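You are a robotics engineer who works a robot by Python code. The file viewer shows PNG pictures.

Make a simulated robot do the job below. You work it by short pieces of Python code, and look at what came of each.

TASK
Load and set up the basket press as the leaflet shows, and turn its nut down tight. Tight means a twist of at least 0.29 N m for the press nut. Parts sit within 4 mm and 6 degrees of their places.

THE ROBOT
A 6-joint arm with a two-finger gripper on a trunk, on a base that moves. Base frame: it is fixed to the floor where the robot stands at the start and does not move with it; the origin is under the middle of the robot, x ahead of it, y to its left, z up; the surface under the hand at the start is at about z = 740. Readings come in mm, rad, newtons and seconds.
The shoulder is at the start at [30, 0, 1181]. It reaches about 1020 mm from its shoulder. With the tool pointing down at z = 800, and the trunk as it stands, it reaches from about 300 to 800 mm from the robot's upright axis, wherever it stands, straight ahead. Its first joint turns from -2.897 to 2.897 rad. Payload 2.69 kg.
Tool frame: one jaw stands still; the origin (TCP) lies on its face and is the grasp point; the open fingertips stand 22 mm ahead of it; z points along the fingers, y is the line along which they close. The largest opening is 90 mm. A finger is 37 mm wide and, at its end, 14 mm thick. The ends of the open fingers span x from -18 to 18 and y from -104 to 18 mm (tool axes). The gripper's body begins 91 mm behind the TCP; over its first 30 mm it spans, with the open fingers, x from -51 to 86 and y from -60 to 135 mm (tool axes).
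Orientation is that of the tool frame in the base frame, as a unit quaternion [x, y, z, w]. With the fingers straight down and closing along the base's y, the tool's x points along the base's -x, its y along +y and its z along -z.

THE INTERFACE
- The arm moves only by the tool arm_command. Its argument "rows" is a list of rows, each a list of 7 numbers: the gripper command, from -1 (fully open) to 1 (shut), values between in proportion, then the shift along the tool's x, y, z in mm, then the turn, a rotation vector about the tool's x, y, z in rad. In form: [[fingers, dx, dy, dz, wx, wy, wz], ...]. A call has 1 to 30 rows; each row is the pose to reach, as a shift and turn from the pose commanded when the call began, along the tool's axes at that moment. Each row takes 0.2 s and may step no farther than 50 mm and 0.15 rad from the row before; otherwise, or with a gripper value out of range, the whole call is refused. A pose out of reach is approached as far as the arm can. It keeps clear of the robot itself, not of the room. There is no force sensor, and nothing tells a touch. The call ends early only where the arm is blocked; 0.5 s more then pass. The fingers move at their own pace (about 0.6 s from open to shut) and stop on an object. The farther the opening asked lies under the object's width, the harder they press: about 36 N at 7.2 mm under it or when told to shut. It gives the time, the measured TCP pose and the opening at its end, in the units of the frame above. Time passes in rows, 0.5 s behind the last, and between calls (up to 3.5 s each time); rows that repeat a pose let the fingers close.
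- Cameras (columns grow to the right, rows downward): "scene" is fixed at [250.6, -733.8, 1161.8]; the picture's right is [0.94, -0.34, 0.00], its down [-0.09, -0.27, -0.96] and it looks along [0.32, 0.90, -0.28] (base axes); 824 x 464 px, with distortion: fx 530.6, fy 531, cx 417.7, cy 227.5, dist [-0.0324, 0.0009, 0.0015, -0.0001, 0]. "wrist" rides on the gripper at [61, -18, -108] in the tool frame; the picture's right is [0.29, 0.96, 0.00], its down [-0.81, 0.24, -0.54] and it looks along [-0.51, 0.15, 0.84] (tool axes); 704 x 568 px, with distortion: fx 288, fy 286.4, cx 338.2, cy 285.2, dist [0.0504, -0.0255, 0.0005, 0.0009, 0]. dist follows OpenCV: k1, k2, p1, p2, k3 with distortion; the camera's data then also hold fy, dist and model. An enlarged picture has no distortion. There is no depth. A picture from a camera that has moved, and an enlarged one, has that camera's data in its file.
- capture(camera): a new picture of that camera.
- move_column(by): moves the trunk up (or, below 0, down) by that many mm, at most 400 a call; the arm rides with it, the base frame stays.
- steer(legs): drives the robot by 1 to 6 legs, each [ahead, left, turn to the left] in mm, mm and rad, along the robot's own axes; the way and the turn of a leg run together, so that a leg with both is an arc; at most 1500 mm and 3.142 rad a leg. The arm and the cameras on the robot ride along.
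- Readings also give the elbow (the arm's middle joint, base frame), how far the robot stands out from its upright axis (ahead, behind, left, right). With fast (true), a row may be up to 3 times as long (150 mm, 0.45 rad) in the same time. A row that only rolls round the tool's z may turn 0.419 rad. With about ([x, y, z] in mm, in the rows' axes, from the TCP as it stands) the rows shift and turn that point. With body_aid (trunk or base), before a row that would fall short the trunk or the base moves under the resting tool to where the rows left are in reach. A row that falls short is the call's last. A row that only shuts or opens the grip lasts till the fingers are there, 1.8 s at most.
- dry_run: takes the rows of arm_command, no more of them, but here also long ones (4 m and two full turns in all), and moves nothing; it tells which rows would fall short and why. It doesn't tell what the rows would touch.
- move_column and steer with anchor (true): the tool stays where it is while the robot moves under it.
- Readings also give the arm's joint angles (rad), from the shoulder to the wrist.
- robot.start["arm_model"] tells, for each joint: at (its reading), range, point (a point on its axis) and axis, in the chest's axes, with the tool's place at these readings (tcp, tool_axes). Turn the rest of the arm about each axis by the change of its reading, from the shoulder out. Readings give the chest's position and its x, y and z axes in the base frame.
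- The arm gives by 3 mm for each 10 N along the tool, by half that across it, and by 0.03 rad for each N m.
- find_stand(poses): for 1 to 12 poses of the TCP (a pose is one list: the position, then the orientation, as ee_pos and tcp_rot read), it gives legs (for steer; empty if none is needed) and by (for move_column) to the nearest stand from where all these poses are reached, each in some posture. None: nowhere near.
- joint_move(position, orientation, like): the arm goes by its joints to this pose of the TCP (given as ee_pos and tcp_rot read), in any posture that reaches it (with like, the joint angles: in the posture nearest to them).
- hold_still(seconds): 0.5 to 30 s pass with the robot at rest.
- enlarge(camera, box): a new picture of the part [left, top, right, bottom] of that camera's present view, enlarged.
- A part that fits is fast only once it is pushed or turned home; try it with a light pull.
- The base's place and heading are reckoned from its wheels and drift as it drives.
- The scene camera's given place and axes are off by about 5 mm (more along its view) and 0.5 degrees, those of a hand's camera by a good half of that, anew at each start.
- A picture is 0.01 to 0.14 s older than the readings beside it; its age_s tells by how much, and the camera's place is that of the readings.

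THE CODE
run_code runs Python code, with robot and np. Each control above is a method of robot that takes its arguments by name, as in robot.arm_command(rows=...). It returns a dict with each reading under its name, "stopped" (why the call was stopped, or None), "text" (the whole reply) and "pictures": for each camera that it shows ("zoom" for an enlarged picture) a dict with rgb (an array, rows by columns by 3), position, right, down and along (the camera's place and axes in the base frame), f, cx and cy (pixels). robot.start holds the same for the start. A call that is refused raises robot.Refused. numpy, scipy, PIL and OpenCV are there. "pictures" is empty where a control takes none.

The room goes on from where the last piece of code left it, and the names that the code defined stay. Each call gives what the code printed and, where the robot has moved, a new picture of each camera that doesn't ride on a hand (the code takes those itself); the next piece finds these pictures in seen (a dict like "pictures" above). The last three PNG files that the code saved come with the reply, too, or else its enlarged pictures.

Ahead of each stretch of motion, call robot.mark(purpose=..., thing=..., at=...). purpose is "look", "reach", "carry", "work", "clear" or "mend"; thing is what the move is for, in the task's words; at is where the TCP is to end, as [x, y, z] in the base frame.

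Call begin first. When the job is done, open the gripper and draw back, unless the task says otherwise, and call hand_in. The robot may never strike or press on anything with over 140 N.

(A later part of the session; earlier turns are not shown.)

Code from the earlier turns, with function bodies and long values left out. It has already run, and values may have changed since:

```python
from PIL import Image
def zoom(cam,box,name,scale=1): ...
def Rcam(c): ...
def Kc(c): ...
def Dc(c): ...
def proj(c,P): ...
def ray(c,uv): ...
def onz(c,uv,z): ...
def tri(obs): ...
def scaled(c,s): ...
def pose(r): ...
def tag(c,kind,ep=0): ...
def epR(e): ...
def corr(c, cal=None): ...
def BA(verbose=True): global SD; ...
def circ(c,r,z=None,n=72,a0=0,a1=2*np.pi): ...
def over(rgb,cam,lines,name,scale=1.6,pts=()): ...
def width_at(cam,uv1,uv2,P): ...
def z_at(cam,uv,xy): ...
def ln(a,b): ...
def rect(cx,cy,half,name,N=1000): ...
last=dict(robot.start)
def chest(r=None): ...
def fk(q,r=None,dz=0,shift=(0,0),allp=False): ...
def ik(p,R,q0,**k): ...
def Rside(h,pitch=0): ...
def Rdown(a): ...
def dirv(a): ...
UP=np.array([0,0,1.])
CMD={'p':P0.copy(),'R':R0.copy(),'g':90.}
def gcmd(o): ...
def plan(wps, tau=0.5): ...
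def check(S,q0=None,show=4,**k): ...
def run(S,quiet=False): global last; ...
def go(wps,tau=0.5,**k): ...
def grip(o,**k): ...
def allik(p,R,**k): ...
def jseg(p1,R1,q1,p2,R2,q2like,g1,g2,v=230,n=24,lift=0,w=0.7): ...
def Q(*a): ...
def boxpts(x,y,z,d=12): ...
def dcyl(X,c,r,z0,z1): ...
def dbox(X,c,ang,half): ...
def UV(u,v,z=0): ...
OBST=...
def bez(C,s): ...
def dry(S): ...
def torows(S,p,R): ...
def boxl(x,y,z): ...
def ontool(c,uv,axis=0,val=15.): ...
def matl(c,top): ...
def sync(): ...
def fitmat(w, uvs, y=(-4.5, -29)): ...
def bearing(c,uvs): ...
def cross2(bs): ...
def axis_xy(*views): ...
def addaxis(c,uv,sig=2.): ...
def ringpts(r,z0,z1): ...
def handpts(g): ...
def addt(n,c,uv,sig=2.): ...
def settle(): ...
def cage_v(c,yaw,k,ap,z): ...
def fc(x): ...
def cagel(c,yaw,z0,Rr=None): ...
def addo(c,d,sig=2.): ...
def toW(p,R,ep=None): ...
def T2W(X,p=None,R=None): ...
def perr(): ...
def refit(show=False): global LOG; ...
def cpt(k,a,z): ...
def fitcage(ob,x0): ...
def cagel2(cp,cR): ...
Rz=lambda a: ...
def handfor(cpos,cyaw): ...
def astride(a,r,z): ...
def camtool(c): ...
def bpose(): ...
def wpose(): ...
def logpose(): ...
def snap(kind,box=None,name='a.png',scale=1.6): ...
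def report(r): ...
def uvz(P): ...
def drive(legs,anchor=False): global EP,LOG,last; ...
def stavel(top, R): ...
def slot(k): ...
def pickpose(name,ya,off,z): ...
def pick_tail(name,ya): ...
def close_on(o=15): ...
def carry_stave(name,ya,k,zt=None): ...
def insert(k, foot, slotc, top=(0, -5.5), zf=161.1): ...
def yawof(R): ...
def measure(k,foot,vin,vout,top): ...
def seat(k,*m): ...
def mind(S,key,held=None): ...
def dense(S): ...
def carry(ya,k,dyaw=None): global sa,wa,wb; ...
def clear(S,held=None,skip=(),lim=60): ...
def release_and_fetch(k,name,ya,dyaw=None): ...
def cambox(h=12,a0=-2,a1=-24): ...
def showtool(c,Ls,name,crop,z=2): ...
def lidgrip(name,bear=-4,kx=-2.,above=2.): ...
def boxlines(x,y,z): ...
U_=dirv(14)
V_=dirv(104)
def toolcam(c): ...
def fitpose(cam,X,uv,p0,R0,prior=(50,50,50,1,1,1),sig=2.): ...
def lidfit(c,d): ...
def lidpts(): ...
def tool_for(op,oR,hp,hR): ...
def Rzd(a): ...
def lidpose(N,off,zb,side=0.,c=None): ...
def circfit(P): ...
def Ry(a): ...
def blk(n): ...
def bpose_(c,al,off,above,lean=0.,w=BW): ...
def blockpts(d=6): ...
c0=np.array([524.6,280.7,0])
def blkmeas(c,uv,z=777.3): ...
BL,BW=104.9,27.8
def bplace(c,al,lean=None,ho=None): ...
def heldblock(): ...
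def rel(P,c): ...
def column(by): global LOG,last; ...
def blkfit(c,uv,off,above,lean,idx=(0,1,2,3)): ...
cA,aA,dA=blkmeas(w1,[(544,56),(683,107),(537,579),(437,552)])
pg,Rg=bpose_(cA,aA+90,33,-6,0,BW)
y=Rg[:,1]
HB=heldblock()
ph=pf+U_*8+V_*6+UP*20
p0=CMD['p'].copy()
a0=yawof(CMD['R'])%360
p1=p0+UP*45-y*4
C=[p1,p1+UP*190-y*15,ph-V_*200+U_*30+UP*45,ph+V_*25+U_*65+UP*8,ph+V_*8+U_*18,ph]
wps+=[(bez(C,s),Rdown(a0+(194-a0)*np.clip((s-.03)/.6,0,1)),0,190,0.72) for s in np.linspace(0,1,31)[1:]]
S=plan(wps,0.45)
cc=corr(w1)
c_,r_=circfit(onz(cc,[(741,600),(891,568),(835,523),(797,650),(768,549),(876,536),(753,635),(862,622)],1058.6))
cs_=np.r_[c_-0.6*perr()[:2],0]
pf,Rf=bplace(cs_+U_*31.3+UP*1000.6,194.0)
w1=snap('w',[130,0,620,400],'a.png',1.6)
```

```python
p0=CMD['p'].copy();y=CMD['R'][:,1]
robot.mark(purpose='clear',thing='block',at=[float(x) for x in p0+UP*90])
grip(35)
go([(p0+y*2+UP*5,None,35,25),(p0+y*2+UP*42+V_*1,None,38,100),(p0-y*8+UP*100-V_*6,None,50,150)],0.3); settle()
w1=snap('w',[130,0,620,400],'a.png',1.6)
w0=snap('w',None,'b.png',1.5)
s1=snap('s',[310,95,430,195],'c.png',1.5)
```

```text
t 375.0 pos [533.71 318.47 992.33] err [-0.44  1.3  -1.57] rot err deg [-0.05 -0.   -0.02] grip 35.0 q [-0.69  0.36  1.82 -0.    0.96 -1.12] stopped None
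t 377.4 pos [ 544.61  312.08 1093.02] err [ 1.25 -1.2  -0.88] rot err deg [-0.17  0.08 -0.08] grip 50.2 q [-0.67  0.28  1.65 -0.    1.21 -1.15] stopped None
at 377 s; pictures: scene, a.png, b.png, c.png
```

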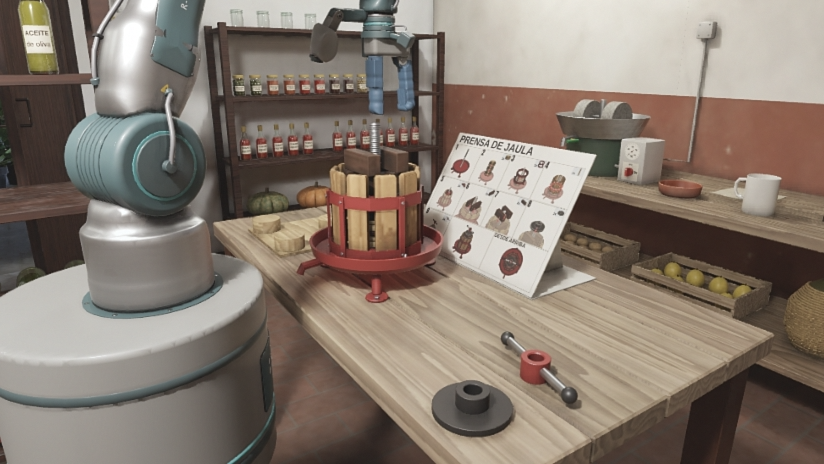

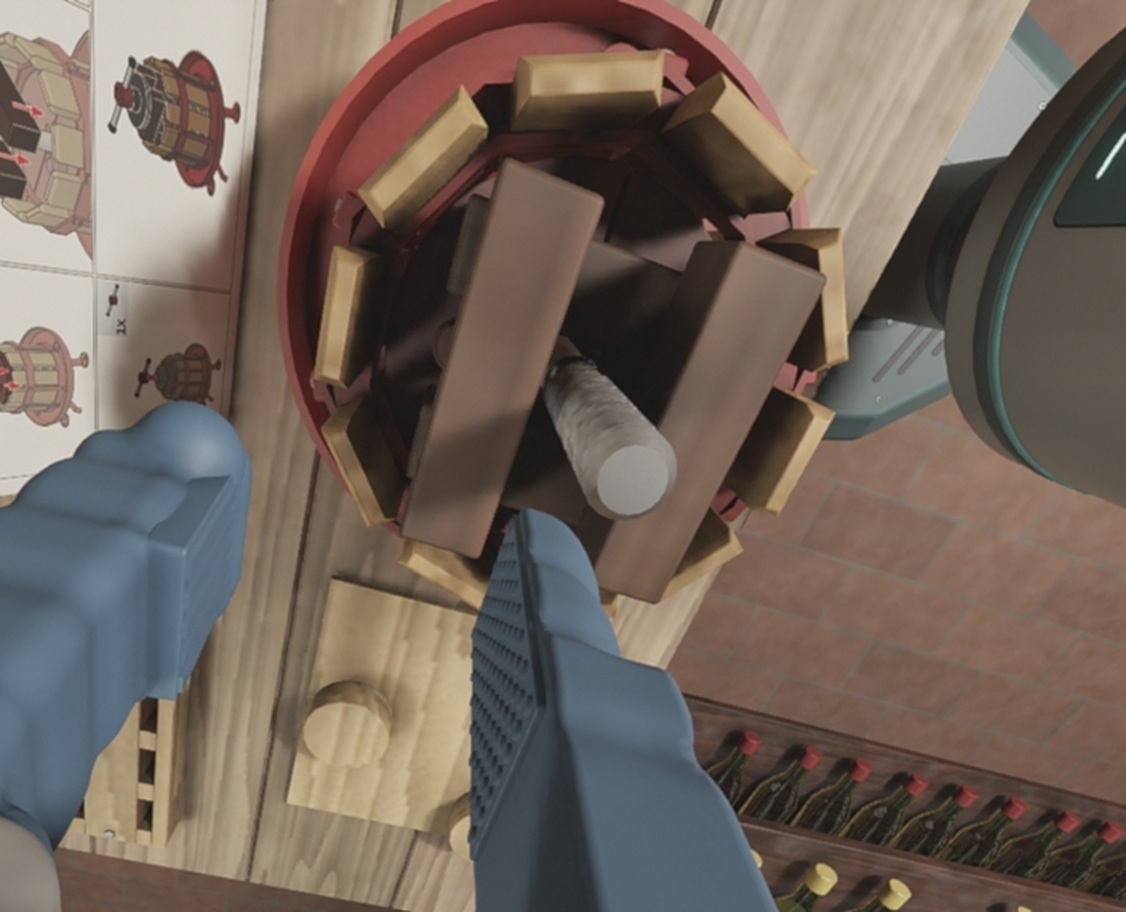

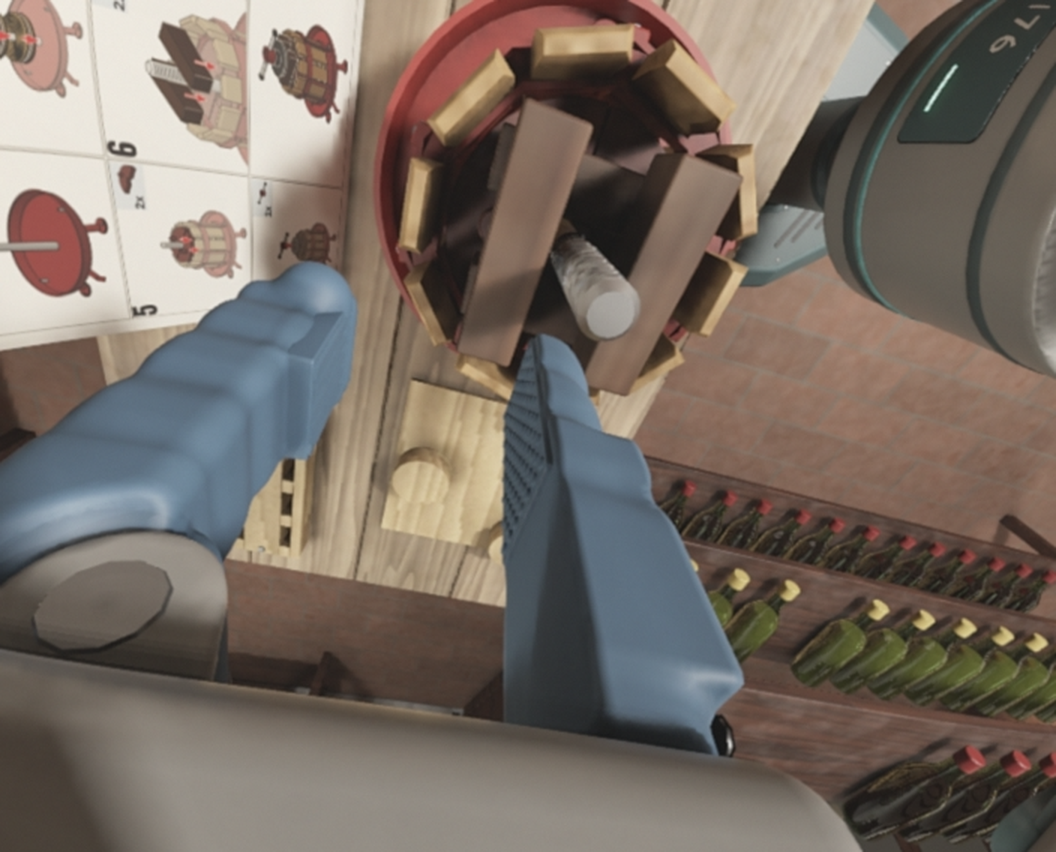

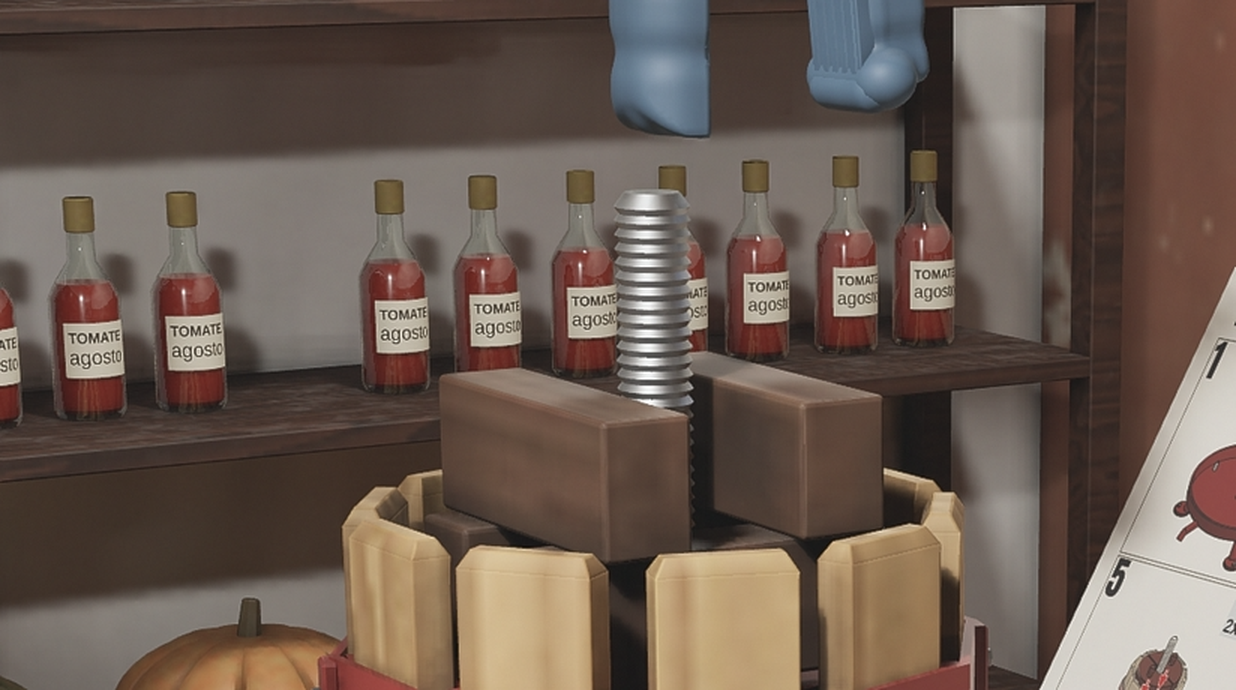

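```python
cc=corr(w1)
c_,r_=circfit(onz(cc,[(597,482),(668,475),(640,445),(627,516),(610,455),(662,455),(605,505),(657,504)],1058.6));print('spindle',c_,r_,perr())
print('b4',rel(onz(cc,[(504,156),(604,197),(479,559),(402,535)],1000.8),c_),'b3',rel(onz(cc,[(741,240),(827,277),(656,604),(592,583)],1000.8),c_))
z1=snap('w',[160,110,250,200],None,1.2);Image.fromarray(np.rot90(z1['img'],-1).copy()).save('a.png')
z2=snap('s',[420,365,530,445],'b.png',1.6)
z3=snap('s',[490,320,590,420],'c.png',1.6)
```

```text
spindle [525.48 280.81] 8.079728463495936 [ 0.99 -1.13 -0.73]
b4 [(45.1, -52.6), (18.2, -52.0), (19.9, 53.0), (46.7, 52.0)] b3 [(-19.8, -53.6), (-46.2, -52.7), (-44.5, 51.7), (-19.9, 50.5)]
at 377 s; pictures: a.png, b.png, c.png
```

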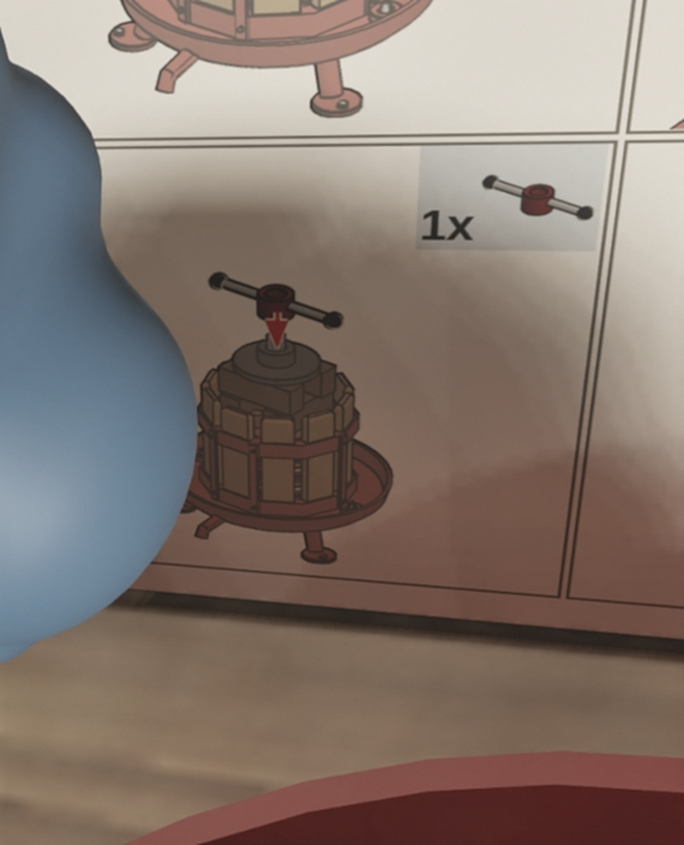

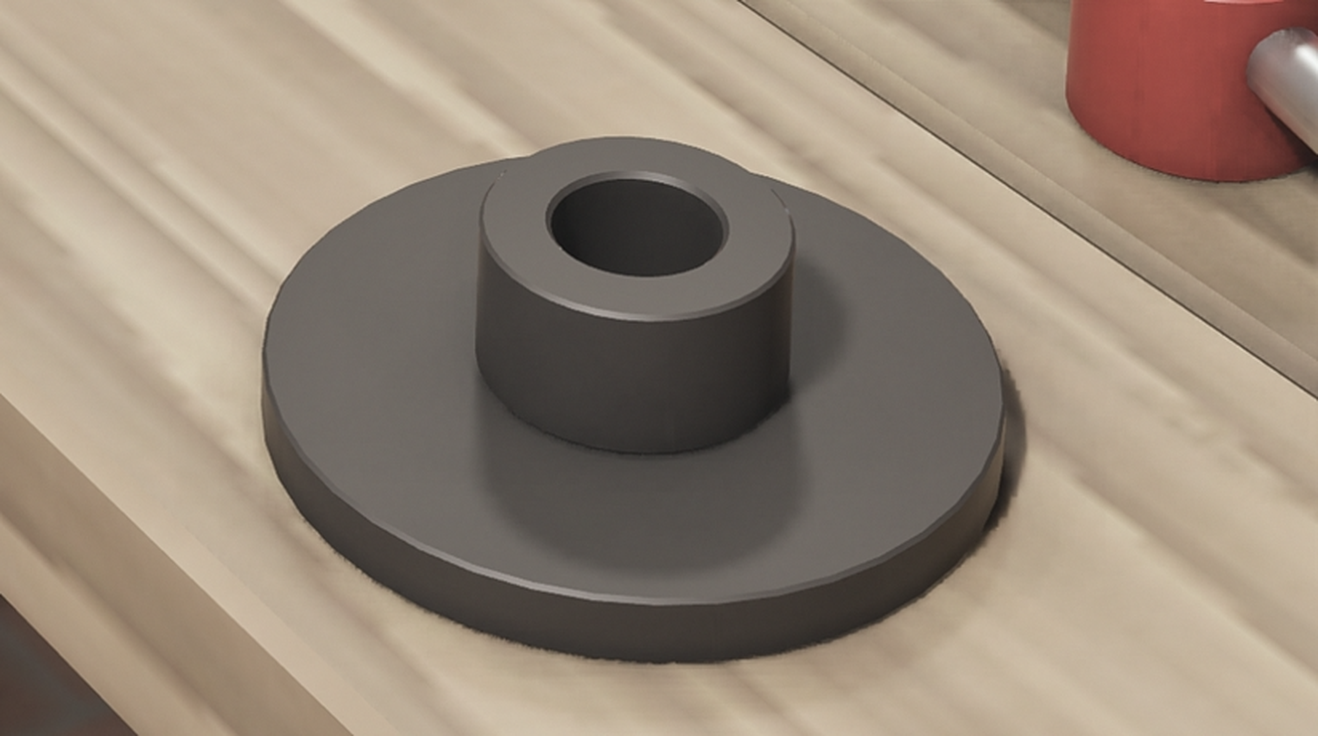

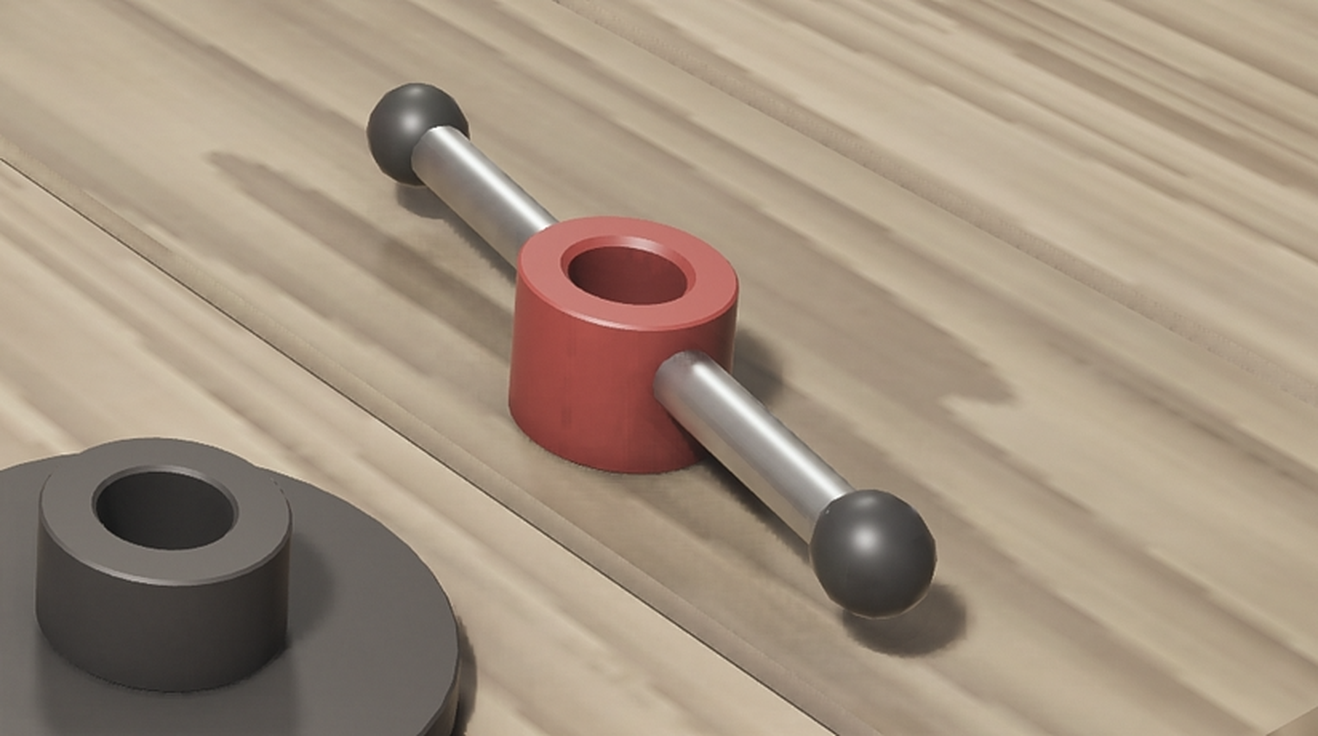

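```python
cc=corr(z2);hc=np.array([512.9,-214.6,770.3])
def zfront(cc,uv,c,r):
    d=ray(cc,[uv])[0];p=np.array(cc['position']);dist=np.linalg.norm(c[:2]-p[:2])-r;return p[2]+d[2]*dist/np.linalg.norm(d[:2])
print('hub top',zfront(cc,(655,316),hc,21.3),'hub base',zfront(cc,(655,453),hc,22),'disc top',zfront(cc,(675,600),hc,51.5),'disc bottom',zfront(cc,(675,662),hc,52))
cc=corr(z3);nc=np.array([631.2,-172.6,770.2])
print('nut top',zfront(cc,(640,326),nc,20.3),'nut base',zfront(cc,(640,472),nc,21))
for z in(758,759,760):
    b=onz(cc,[(417,134),(873,553)],z);print(z,b[:,:2],b[:,:2].mean(0),np.linalg.norm(b[0]-b[1]))
print('ball d',126/z3['f']*np.linalg.norm(b[1]-cc['position']),'bar d',58/z3['f']*np.linalg.norm((b[1]+nc)/2-cc['position']))
OBST['b4']=lambda X:dbox(X,c0+U_*32.5+UP*981.6,104,[52.5,14,19.7])
def hubgrip(c,al,r,above): R=Rdown(al);return np.array(c)-R@np.array([0,-r,above]),R
pg,Rg=hubgrip(hc,135,22,2);hv=pg+Rg[:,1]*4+UP*45
p0=CMD['p'].copy();a0=yawof(CMD['R'])%360
C=[p0,p0-V_*150+UP*12+U_*10,hv+UP*190+V_*110,hv+UP*60,hv]
wps=[(bez(C,s),Rdown(a0+(135-a0)*s),50+(60-50)*s,260,0.72) for s in np.linspace(0,1,25)[1:]]
S=plan(wps,0.6);check(S,show=4);o=clear(dense(S),lim=70)
assert o['spindle'][0]>10 and o['placed'][0]>20
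robot.mark(purpose='reach',thing='pressure plate',at=[float(x) for x in pg])
run(S);settle()
w1=snap('w',[170,80,470,380],'a.png',1.6)
print(proj(corr(w1),hc))
```

```text
hub top 770.4002791815235 hub base 749.2627923807368 disc top 748.5695315658983 disc bottom 739.3736236729198
nut top 770.8046578580545 nut base 739.9470282372622
758 [[ 631.44  -91.14]
 [ 633.6  -252.08]] [ 632.52 -171.61] 160.9491346302475
759 [[ 630.49  -92.75]
 [ 632.65 -253.29]] [ 631.57 -173.02] 160.55159276252598
760 [[ 629.54  -94.36]
 [ 631.7  -254.5 ]] [ 630.62 -174.43] 160.1540508948046
ball d 24.096309020998447 bar d 11.464400269935581
0 [ 545.  305. 1094.] [-0.66  0.3   1.63  0.    1.21 -1.14] err 0.0 elbow [ 257.   83. 1427.] wrist [ 545.  305. 1332.]
4 [ 545.  150. 1070.] [-0.38  0.13  1.92  0.    1.09 -1.19] err 0.0 elbow [ 220.   22. 1447.] wrist [ 545.  150. 1308.]
8 [513. -25. 996.] [ 0.02  0.08  2.21  0.    0.85 -1.34] err 0.0 elbow [ 206.  -15. 1452.] wrist [ 513.  -25. 1234.]
12 [ 494. -168.  873.] [ 0.4   0.35  2.28  0.    0.51 -1.38] err 0.0 elbow [ 294.  -82. 1419.] wrist [ 494. -168. 1111.]
15 [ 495. -196.  817.] [ 0.46  0.5   2.26  0.    0.38 -1.26] err 0.0 elbow [ 337. -116. 1388.] wrist [ 495. -196. 1055.]
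rows 16 worst 0.0 max joint step 0.11
{'spindle': (10.4, 5), 'table': (53.3, 45), 'robot': (52.0, 28), 'b3': (62.0, 9), 'b4': (61.6, 8)}
Traceback (most recent call last):
  File "code154", line 19, in <module>
    run(S);settle()
    ~~~^^^
  File "code14", line 64, in run
    s=S[b[i]:b[i+1]];r=robot.arm_command(rows=torows(s,CMD['p'],CMD['R']));last=r
                       ~~~~~~~~~~~~~~~~~^^^^^^^^^^^^^^^^^^^^^^^^^^^^^^^^^^
Refused: row 7 steps farther than a row can; nothing moved
at 377 s; pictures: scene
```

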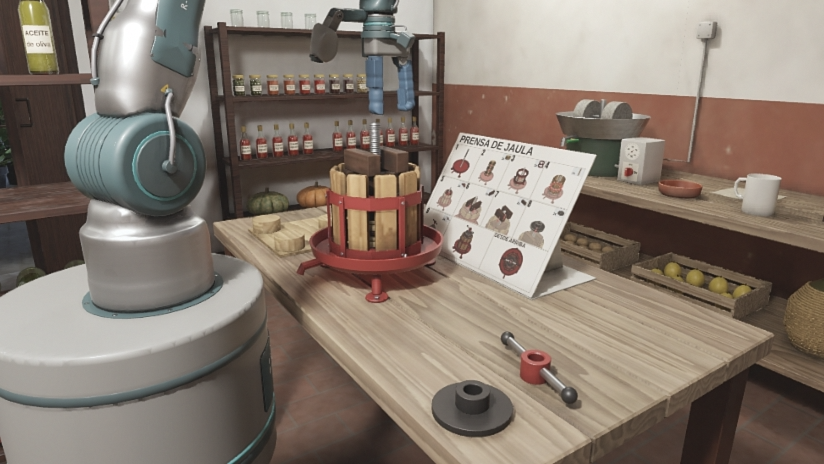

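```python
C=[p0,p0-V_*150+UP*18+U_*16,hv+UP*190+V_*110,hv+UP*60,hv]
wps=[(bez(C,s),Rdown(a0+(135-a0)*s),50+(60-50)*s,230,0.72) for s in np.linspace(0,1,25)[1:]]
S=plan(wps,0.6);o=clear(dense(S),lim=70)
assert o['spindle'][0]>10 and o['placed'][0]>20
robot.mark(purpose='reach',thing='pressure plate',at=[float(x) for x in pg])
run(S);settle()
w1=snap('w',[170,80,470,380],'a.png',1.6)
print(proj(corr(w1),hc))
```

```text
{'spindle': (12.3, 5), 'table': (53.3, 51), 'robot': (52.7, 33), 'b3': (64.4, 10), 'b4': (64.1, 10)}
t 382.5 pos [ 496.69 -195.43  817.57] err [2.18 0.79 0.27] rot err deg [ 0.11 -0.19 -0.16] grip 60.1 q [ 0.48  0.49  2.27  0.01  0.38 -1.27] stopped None
[[505.53 411.87]]
at 382 s; pictures: scene, a.png
```

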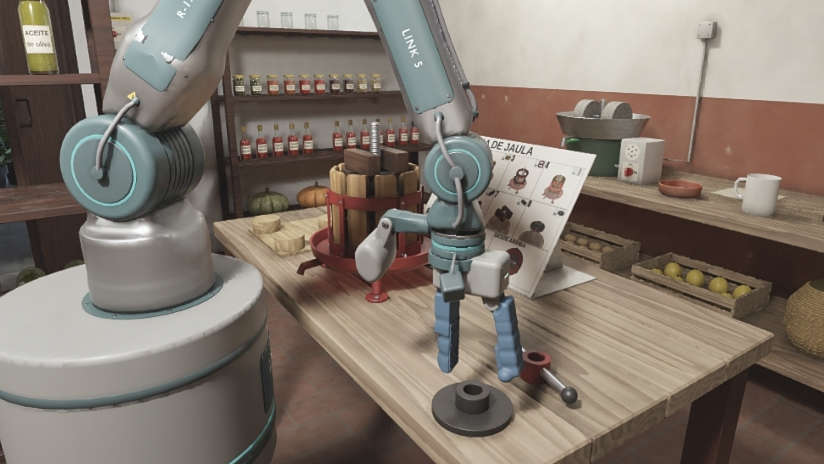

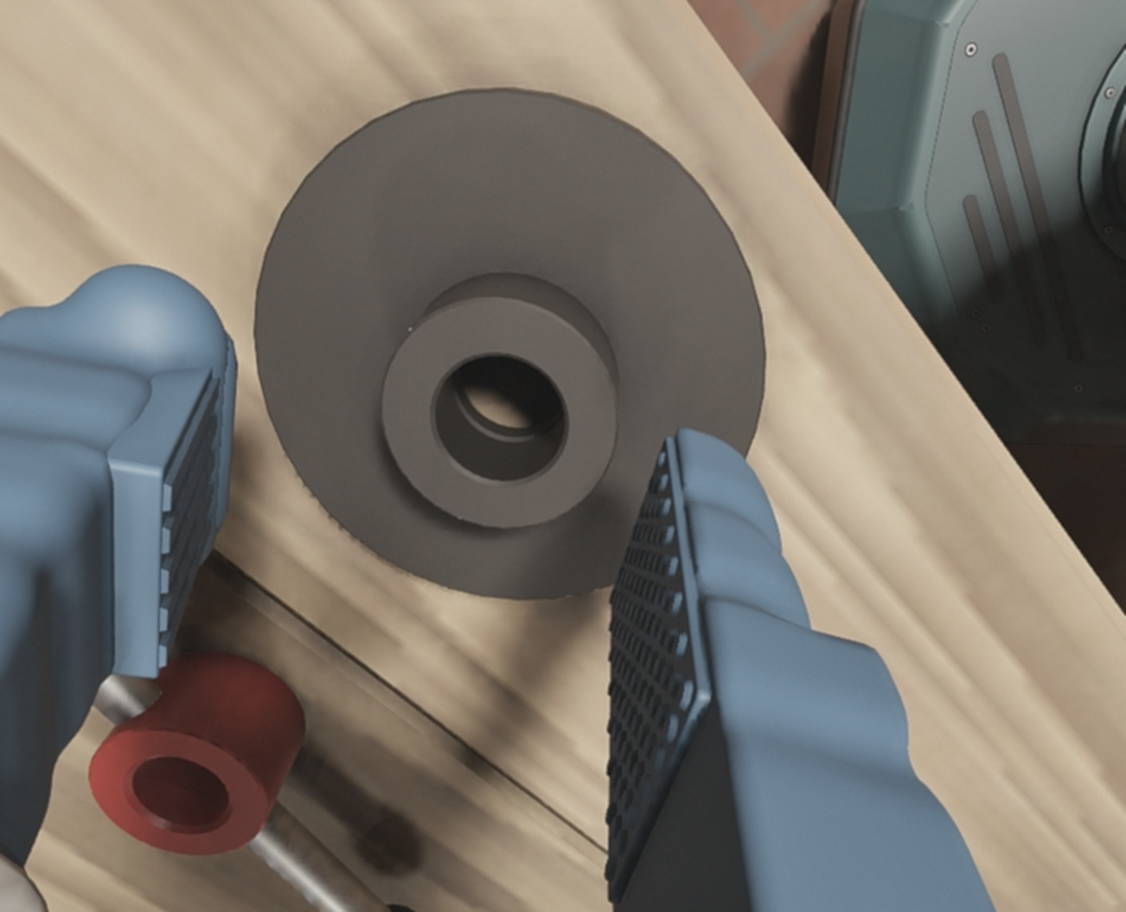

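```python
cc=corr(w1)
c_,r_=circfit(onz(cc,[(383,410),(617,420),(500,296),(503,528),(415,326),(588,335),(420,497),(585,497)],769.9));print('hub',c_,r_,perr())
c2,r2=circfit(onz(cc,[(255,330),(765,350),(500,88),(520,600),(325,160),(680,160)],748.3));print('disc',c2,r2)
hc=np.r_[(c_+c2)/2-0.5*perr()[:2],770.3]
pg,Rg=hubgrip(hc,135,22,2.2);y=Rg[:,1]
go([(pg+y*3+UP*22,Rg,58,110),(pg+y*2,Rg,55,60),(pg+y*0.2,Rg,50,12)],0.3)
grip(0); print(last['grip_width'])
w2=snap('w',[170,80,470,380],'c.png',1.6)
robot.mark(purpose='carry',thing='pressure plate',at=[float(x) for x in hubgrip(c0+UP*1032.3,194,22,2.2)[0]])
p0=CMD['p'].copy()
go([(p0+UP*10,None,0,40),(p0+UP*50,None,0,110)],0.35); settle()
w1=snap('w',[170,80,470,380],'a.png',1.6)
s1=snap('s',[410,320,540,420],'b.png',1.5)
```

```text
hub [ 514.77 -213.58] 22.118031969781207 [1.97 0.71 0.28]
disc [ 514.45 -213.52] 52.01130388040613
t 384.6 pos [ 497.28 -199.69  772.31] err [-0.65 -1.49 -0.19] rot err deg [-0.07  0.05 -0.05] grip 50.0 q [ 0.48  0.61  2.26 -0.    0.28 -1.26] stopped None
t 386.0 pos [ 496.9  -199.52  772.31] err [-1.03 -1.31 -0.19] rot err deg [ 0.02  0.04 -0.05] grip 41.9 q [ 0.49  0.61  2.25  0.    0.28 -1.27] stopped None
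41.9
t 388.1 pos [ 497.17 -197.33  821.44] err [-0.76  0.88 -1.06] rot err deg [ 0.18  0.21 -0.01] grip 41.9 q [ 0.48  0.48  2.26  0.    0.4  -1.27] stopped None
at 388 s; pictures: scene, c.png, a.png, b.png
```

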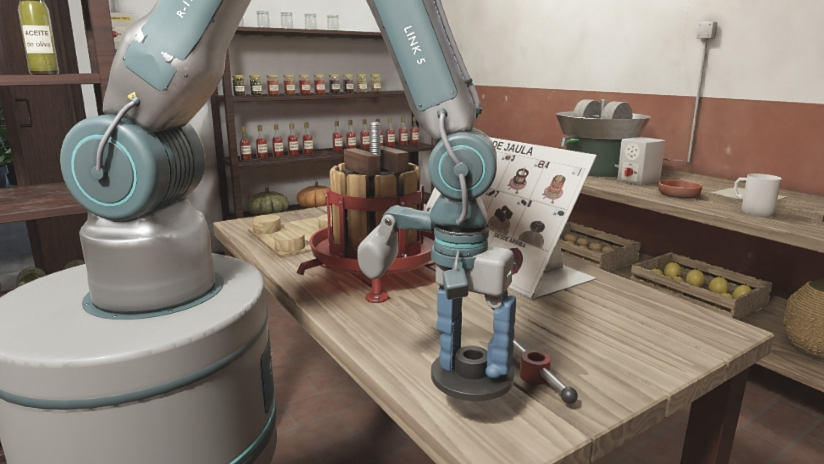

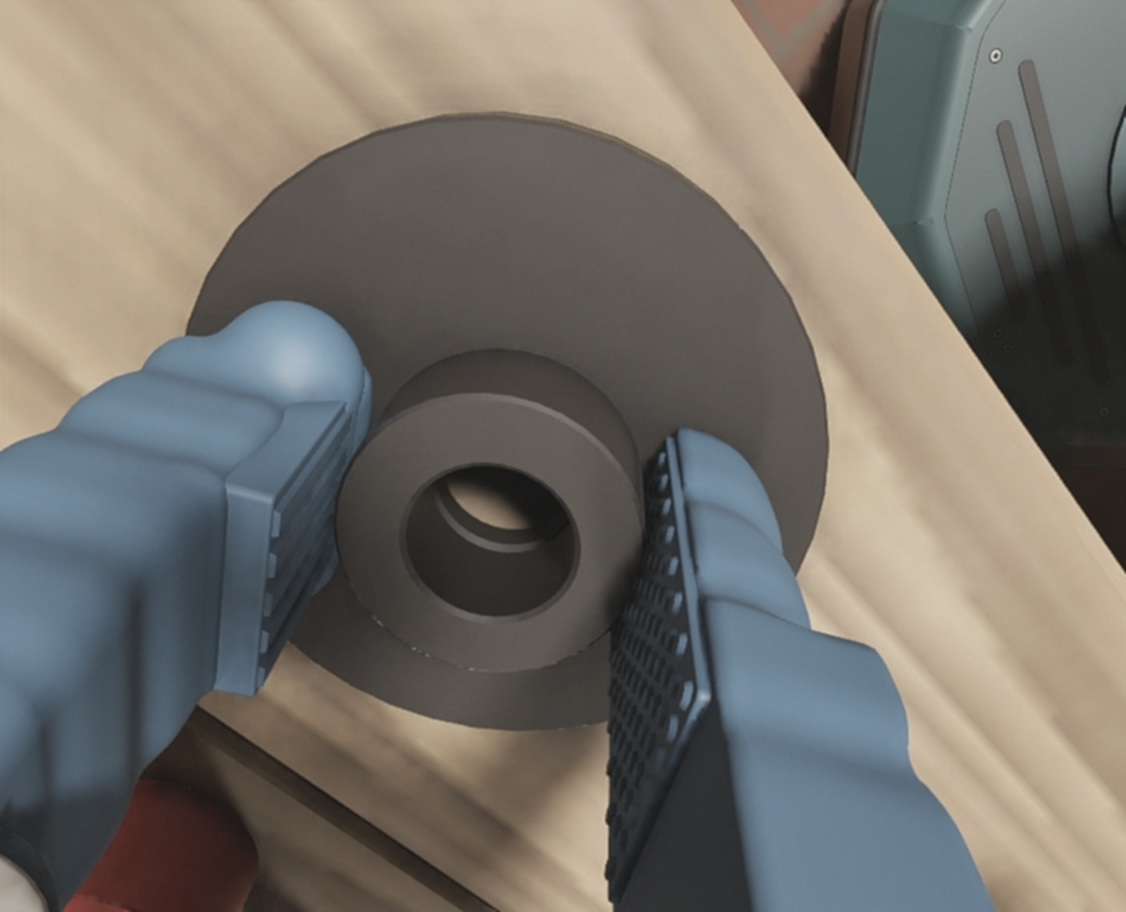

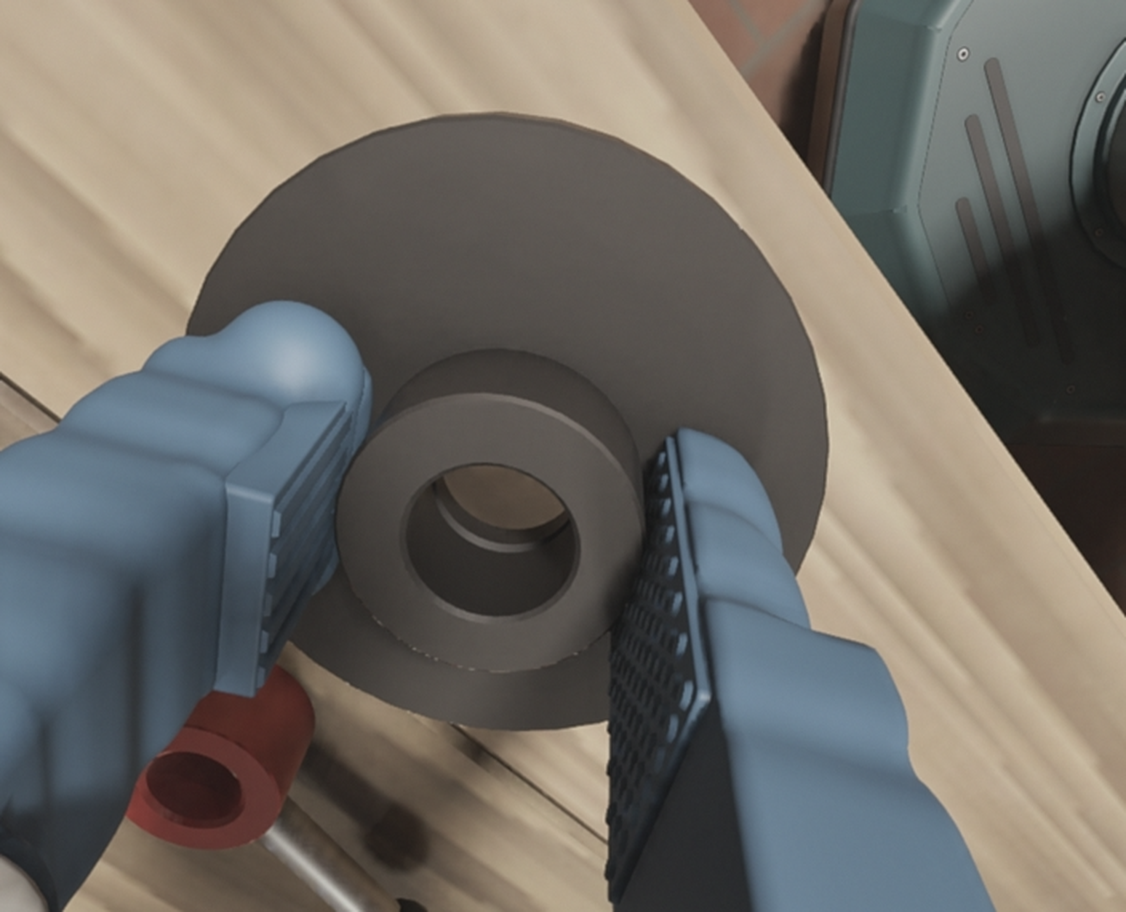

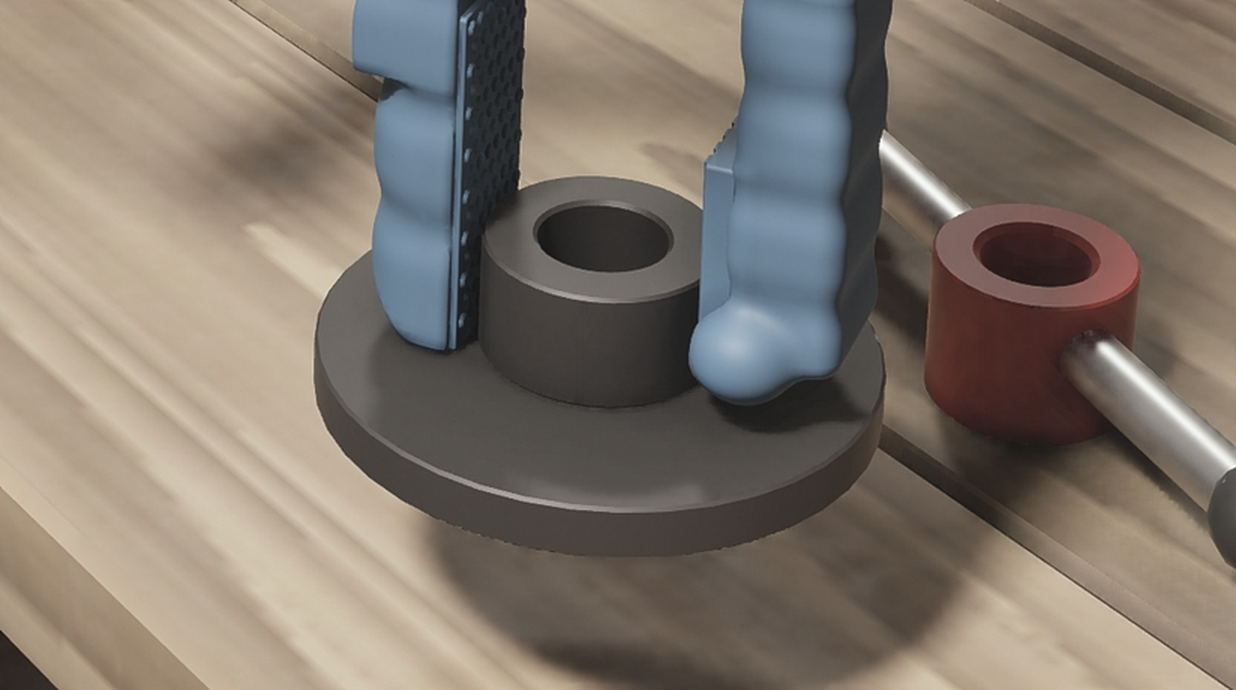

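```python
tc=toolcam(w1)
a_,ra=circfit(onz(tc,[(336,520),(640,545),(480,393),(495,672),(375,435),(590,428),(385,630),(600,635)],2.4));b_,rb=circfit(onz(tc,[(400,535),(580,548),(483,463),(495,622),(425,483),(552,485),(430,597),(557,598)],2.0))
d_,rd=circfit(onz(tc,[(190,330),(828,450),(490,113),(520,729),(290,178),(742,230),(300,652),(798,570)],24.0));print(a_,ra,b_,rb,d_,rd)
HP=np.r_[(a_+b_)/2,2.0]
t=np.linspace(0,2*np.pi,48);HPL=np.r_[np.c_[HP[0]+52*np.cos(t),HP[1]+52*np.sin(t),np.full(48,33.)],np.c_[HP[0]+26*np.cos(t),HP[1]+26*np.sin(t),np.full(48,33.)],np.c_[HP[0]+39*np.cos(t),HP[1]+39*np.sin(t),np.full(48,33.)],np.c_[HP[0]+13*np.cos(t),HP[1]+13*np.sin(t),np.full(48,33.)]]
def onaxis(c,al,ztcp,hp): R=Rdown(al);p=np.array([c[0],c[1],0])-R@np.array([hp[0],hp[1],0]);p[2]=ztcp;return p,R
c0=np.array([524.7,280.6,0])
ph,Rh=onaxis(c0,194,1058.6+7+33,HP)
p0=CMD['p'].copy();a0=yawof(CMD['R'])%360
C=[p0,p0+UP*170+V_*30,ph-V_*260+UP*50,ph-V_*25+UP*35,ph]
wps=[(bez(C,s),Rdown(a0+(194-a0)*min(1,s/.85)),0,200) for s in np.linspace(0,1,29)[1:]]
S=plan(wps,0.7);check(S,show=4);o=clear(dense(S),HPL,lim=70);print([round(mind([s],'spindle',HPL)) for s in S])
assert o['spindle'][0]>6 and o['b3'][0]>20
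run(S);settle()
w1=snap('w',[170,80,470,380],'a.png',1.6)
s1=snap('s',[335,75,415,145],'b.png',1.5)
```

```text
[ -1.14 -21.53] 22.11545871006258 [ -1.   -21.43] 12.818820938635236 [ -0.74 -21.47] 52.223710478379836
0 [ 498. -197.  828.] [ 0.46  0.47  2.26 -0.    0.41 -1.25] err 0.0 elbow [ 331. -114. 1393.] wrist [ 498. -197. 1066.]
4 [ 504. -149.  933.] [ 0.34  0.22  2.24 -0.    0.68 -1.34] err 0.0 elbow [ 253.  -60. 1437.] wrist [ 504. -150. 1171.]
8 [ 519.  -46. 1037.] [ 0.07  0.04  2.13 -0.    0.97 -1.31] err 0.0 elbow [ 189.  -21. 1454.] wrist [ 519.  -46. 1275.]
12 [ 525.   87. 1100.] [-0.27  0.02  1.98 -0.    1.15 -1.23] err 0.0 elbow [ 180.   -5. 1455.] wrist [ 525.   87. 1338.]
16 [ 512.  231. 1112.] [-0.59  0.12  1.82 -0.    1.2  -1.19] err 0.0 elbow [ 209.   31. 1448.] wrist [ 512.  231. 1350.]
19 [ 504.  274. 1099.] [-0.67  0.17  1.79 -0.    1.18 -1.15] err 0.0 elbow [ 221.   51. 1443.] wrist [ 504.  274. 1337.]
rows 20 worst 0.0 max joint step 0.09
{'spindle': (7.2, 57), 'table': (52.8, 0), 'robot': (67.0, 15), 'b3': (64.3, 57), 'b4': (64.3, 57)}
[346, 344, 340, 333, 321, 308, 291, 276, 258, 237, 204, 168, 132, 95, 60, 29, 20, 15, 10, 7]
t 392.8 pos [ 504.42  277.07 1097.02] err [ 0.3   2.7  -1.58] rot err deg [-0.23  0.05 -0.14] grip 41.9 q [-0.66  0.16  1.81 -0.    1.17 -1.15] stopped None
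at 393 s; pictures: scene, a.png, b.png
```

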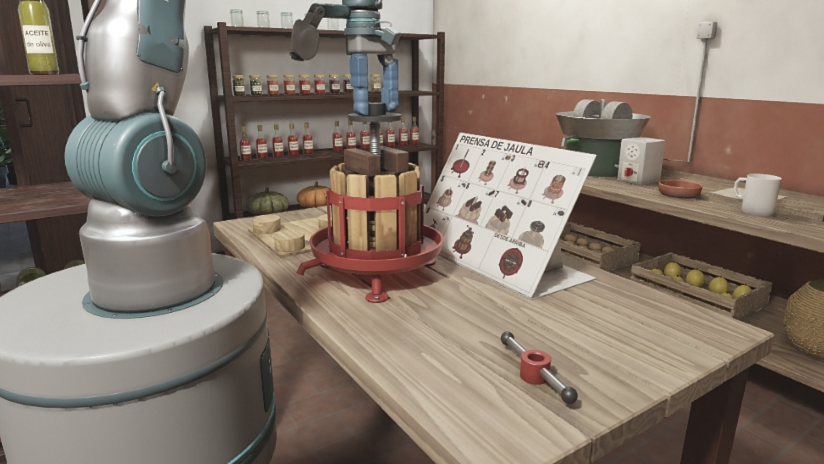

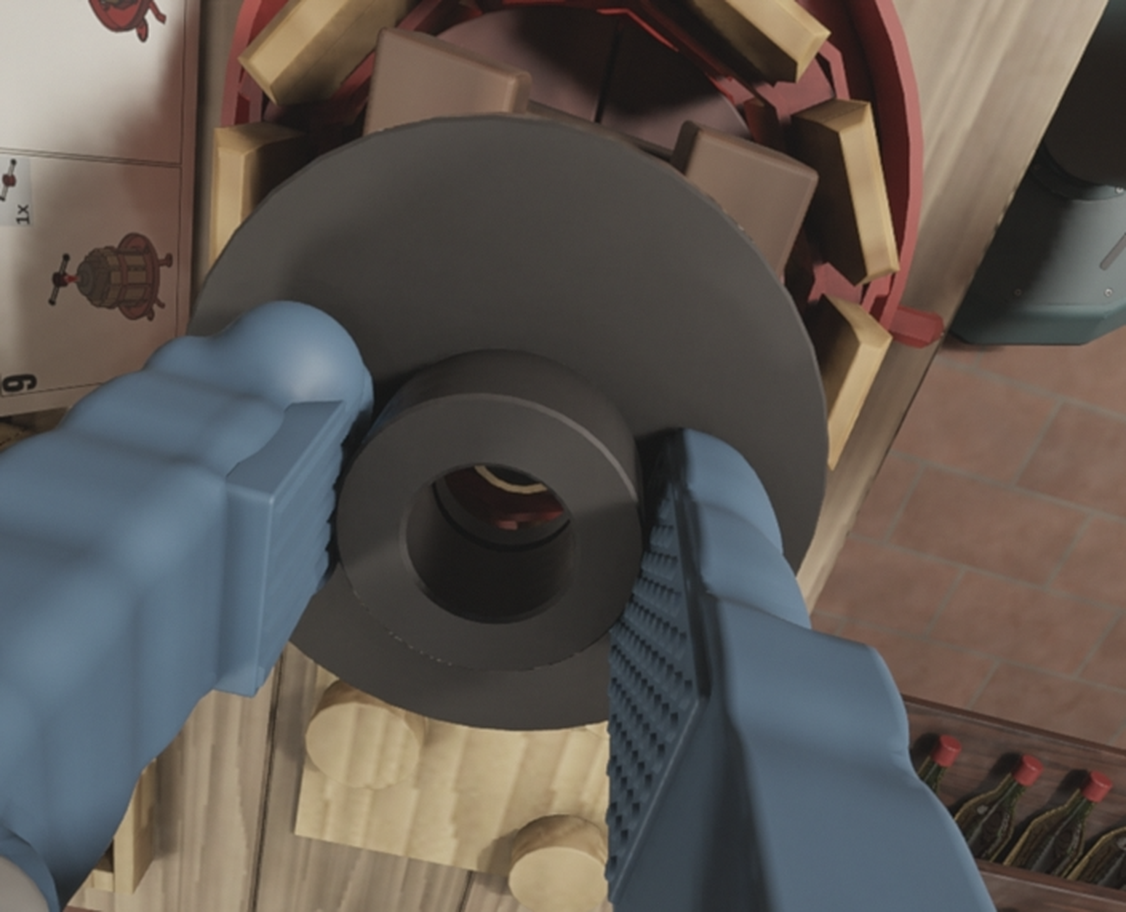

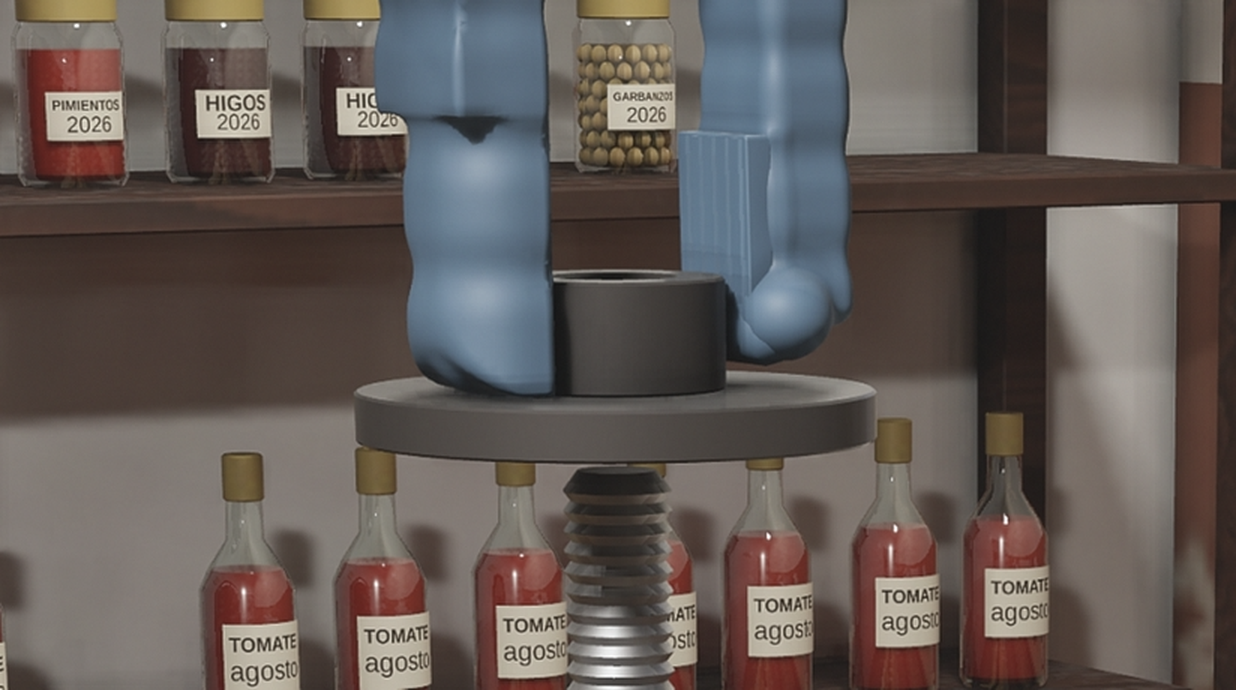

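```python
cc=corr(w1);P_,R_=wpose();ax=P_+R_@HP;print('plate axis',rel([ax],c0),perr())
print(rel(onz(cc,[(381,27),(531,74),(697,128),(820,172)],1000.8),c0))
w3=snap('w',[290,205,350,265],'a.png',1.2)
over(w3['img'],w3,[(circ(c0,7.9,1058.6),0),(circ(c0,10.7,1055.5),1)],'o.png',1)
```

```text
plate axis [(0.9, 2.5)] [ 0.22  2.52 -1.38]
[(45.7, -51.4), (15.9, -52.2), (-18.9, -52.7), (-46.3, -52.5)]
at 393 s; pictures: a.png, o.png
```

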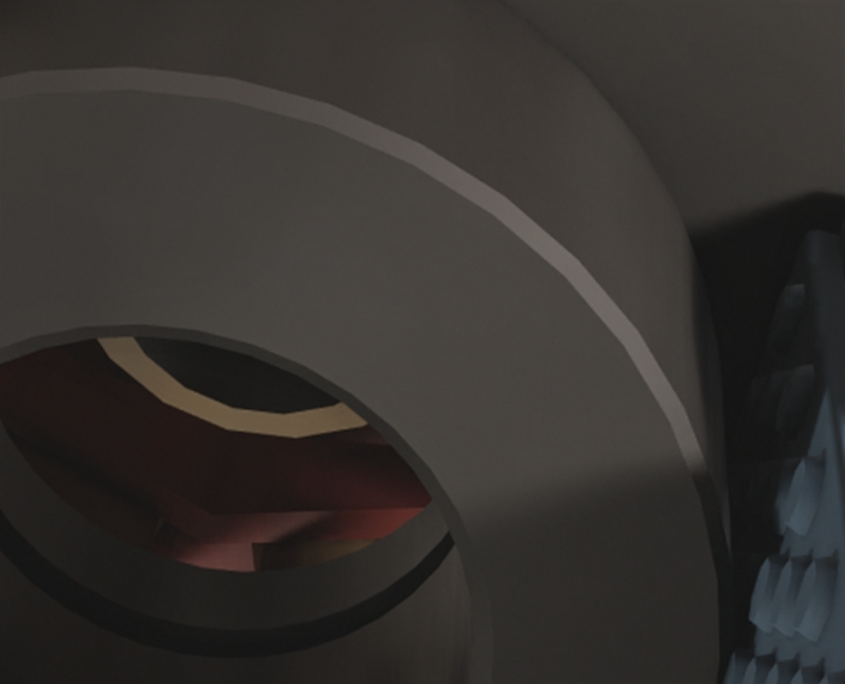

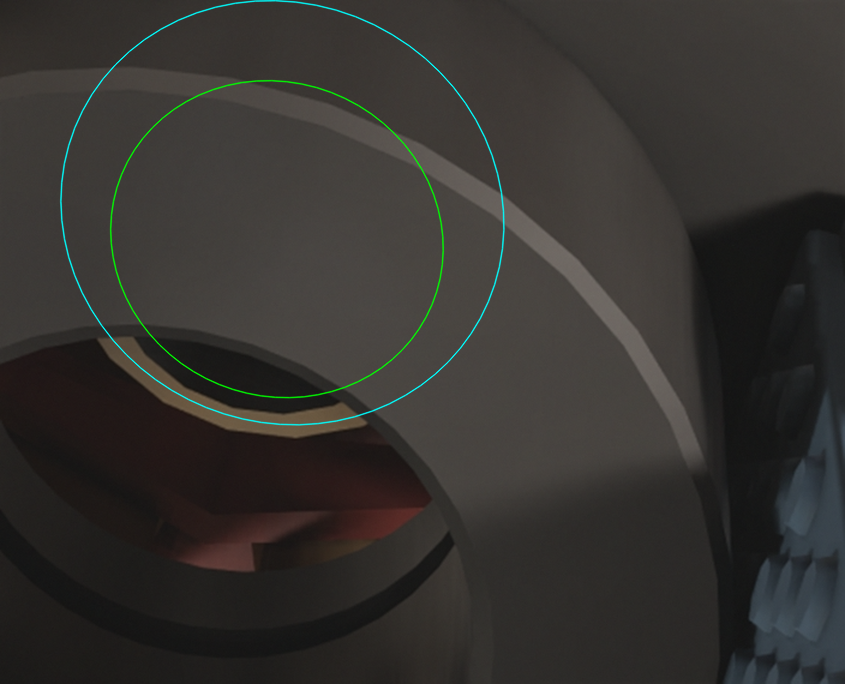

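```python
pf=CMD['p']-V_*0.4-U_*0.2;pf[2]=1033.8
run(plan([(pf+UP*52,None,0,22),(pf+UP*10,None,0,55),(pf,None,0,22)],0.35))
w1=snap('w',[170,80,470,380],'a.png',1.6)
s1=snap('s',[330,100,430,185],'b.png',1.5)
```

```text
t 395.2 pos [ 503.69  276.2  1035.99] err [-0.41  2.08  2.19] rot err deg [-0.14 -0.06 -0.2 ] grip 41.9 q [-0.66  0.21  1.92 -0.    1.01 -1.15] stopped None
at 395 s; pictures: scene, a.png, b.png
```

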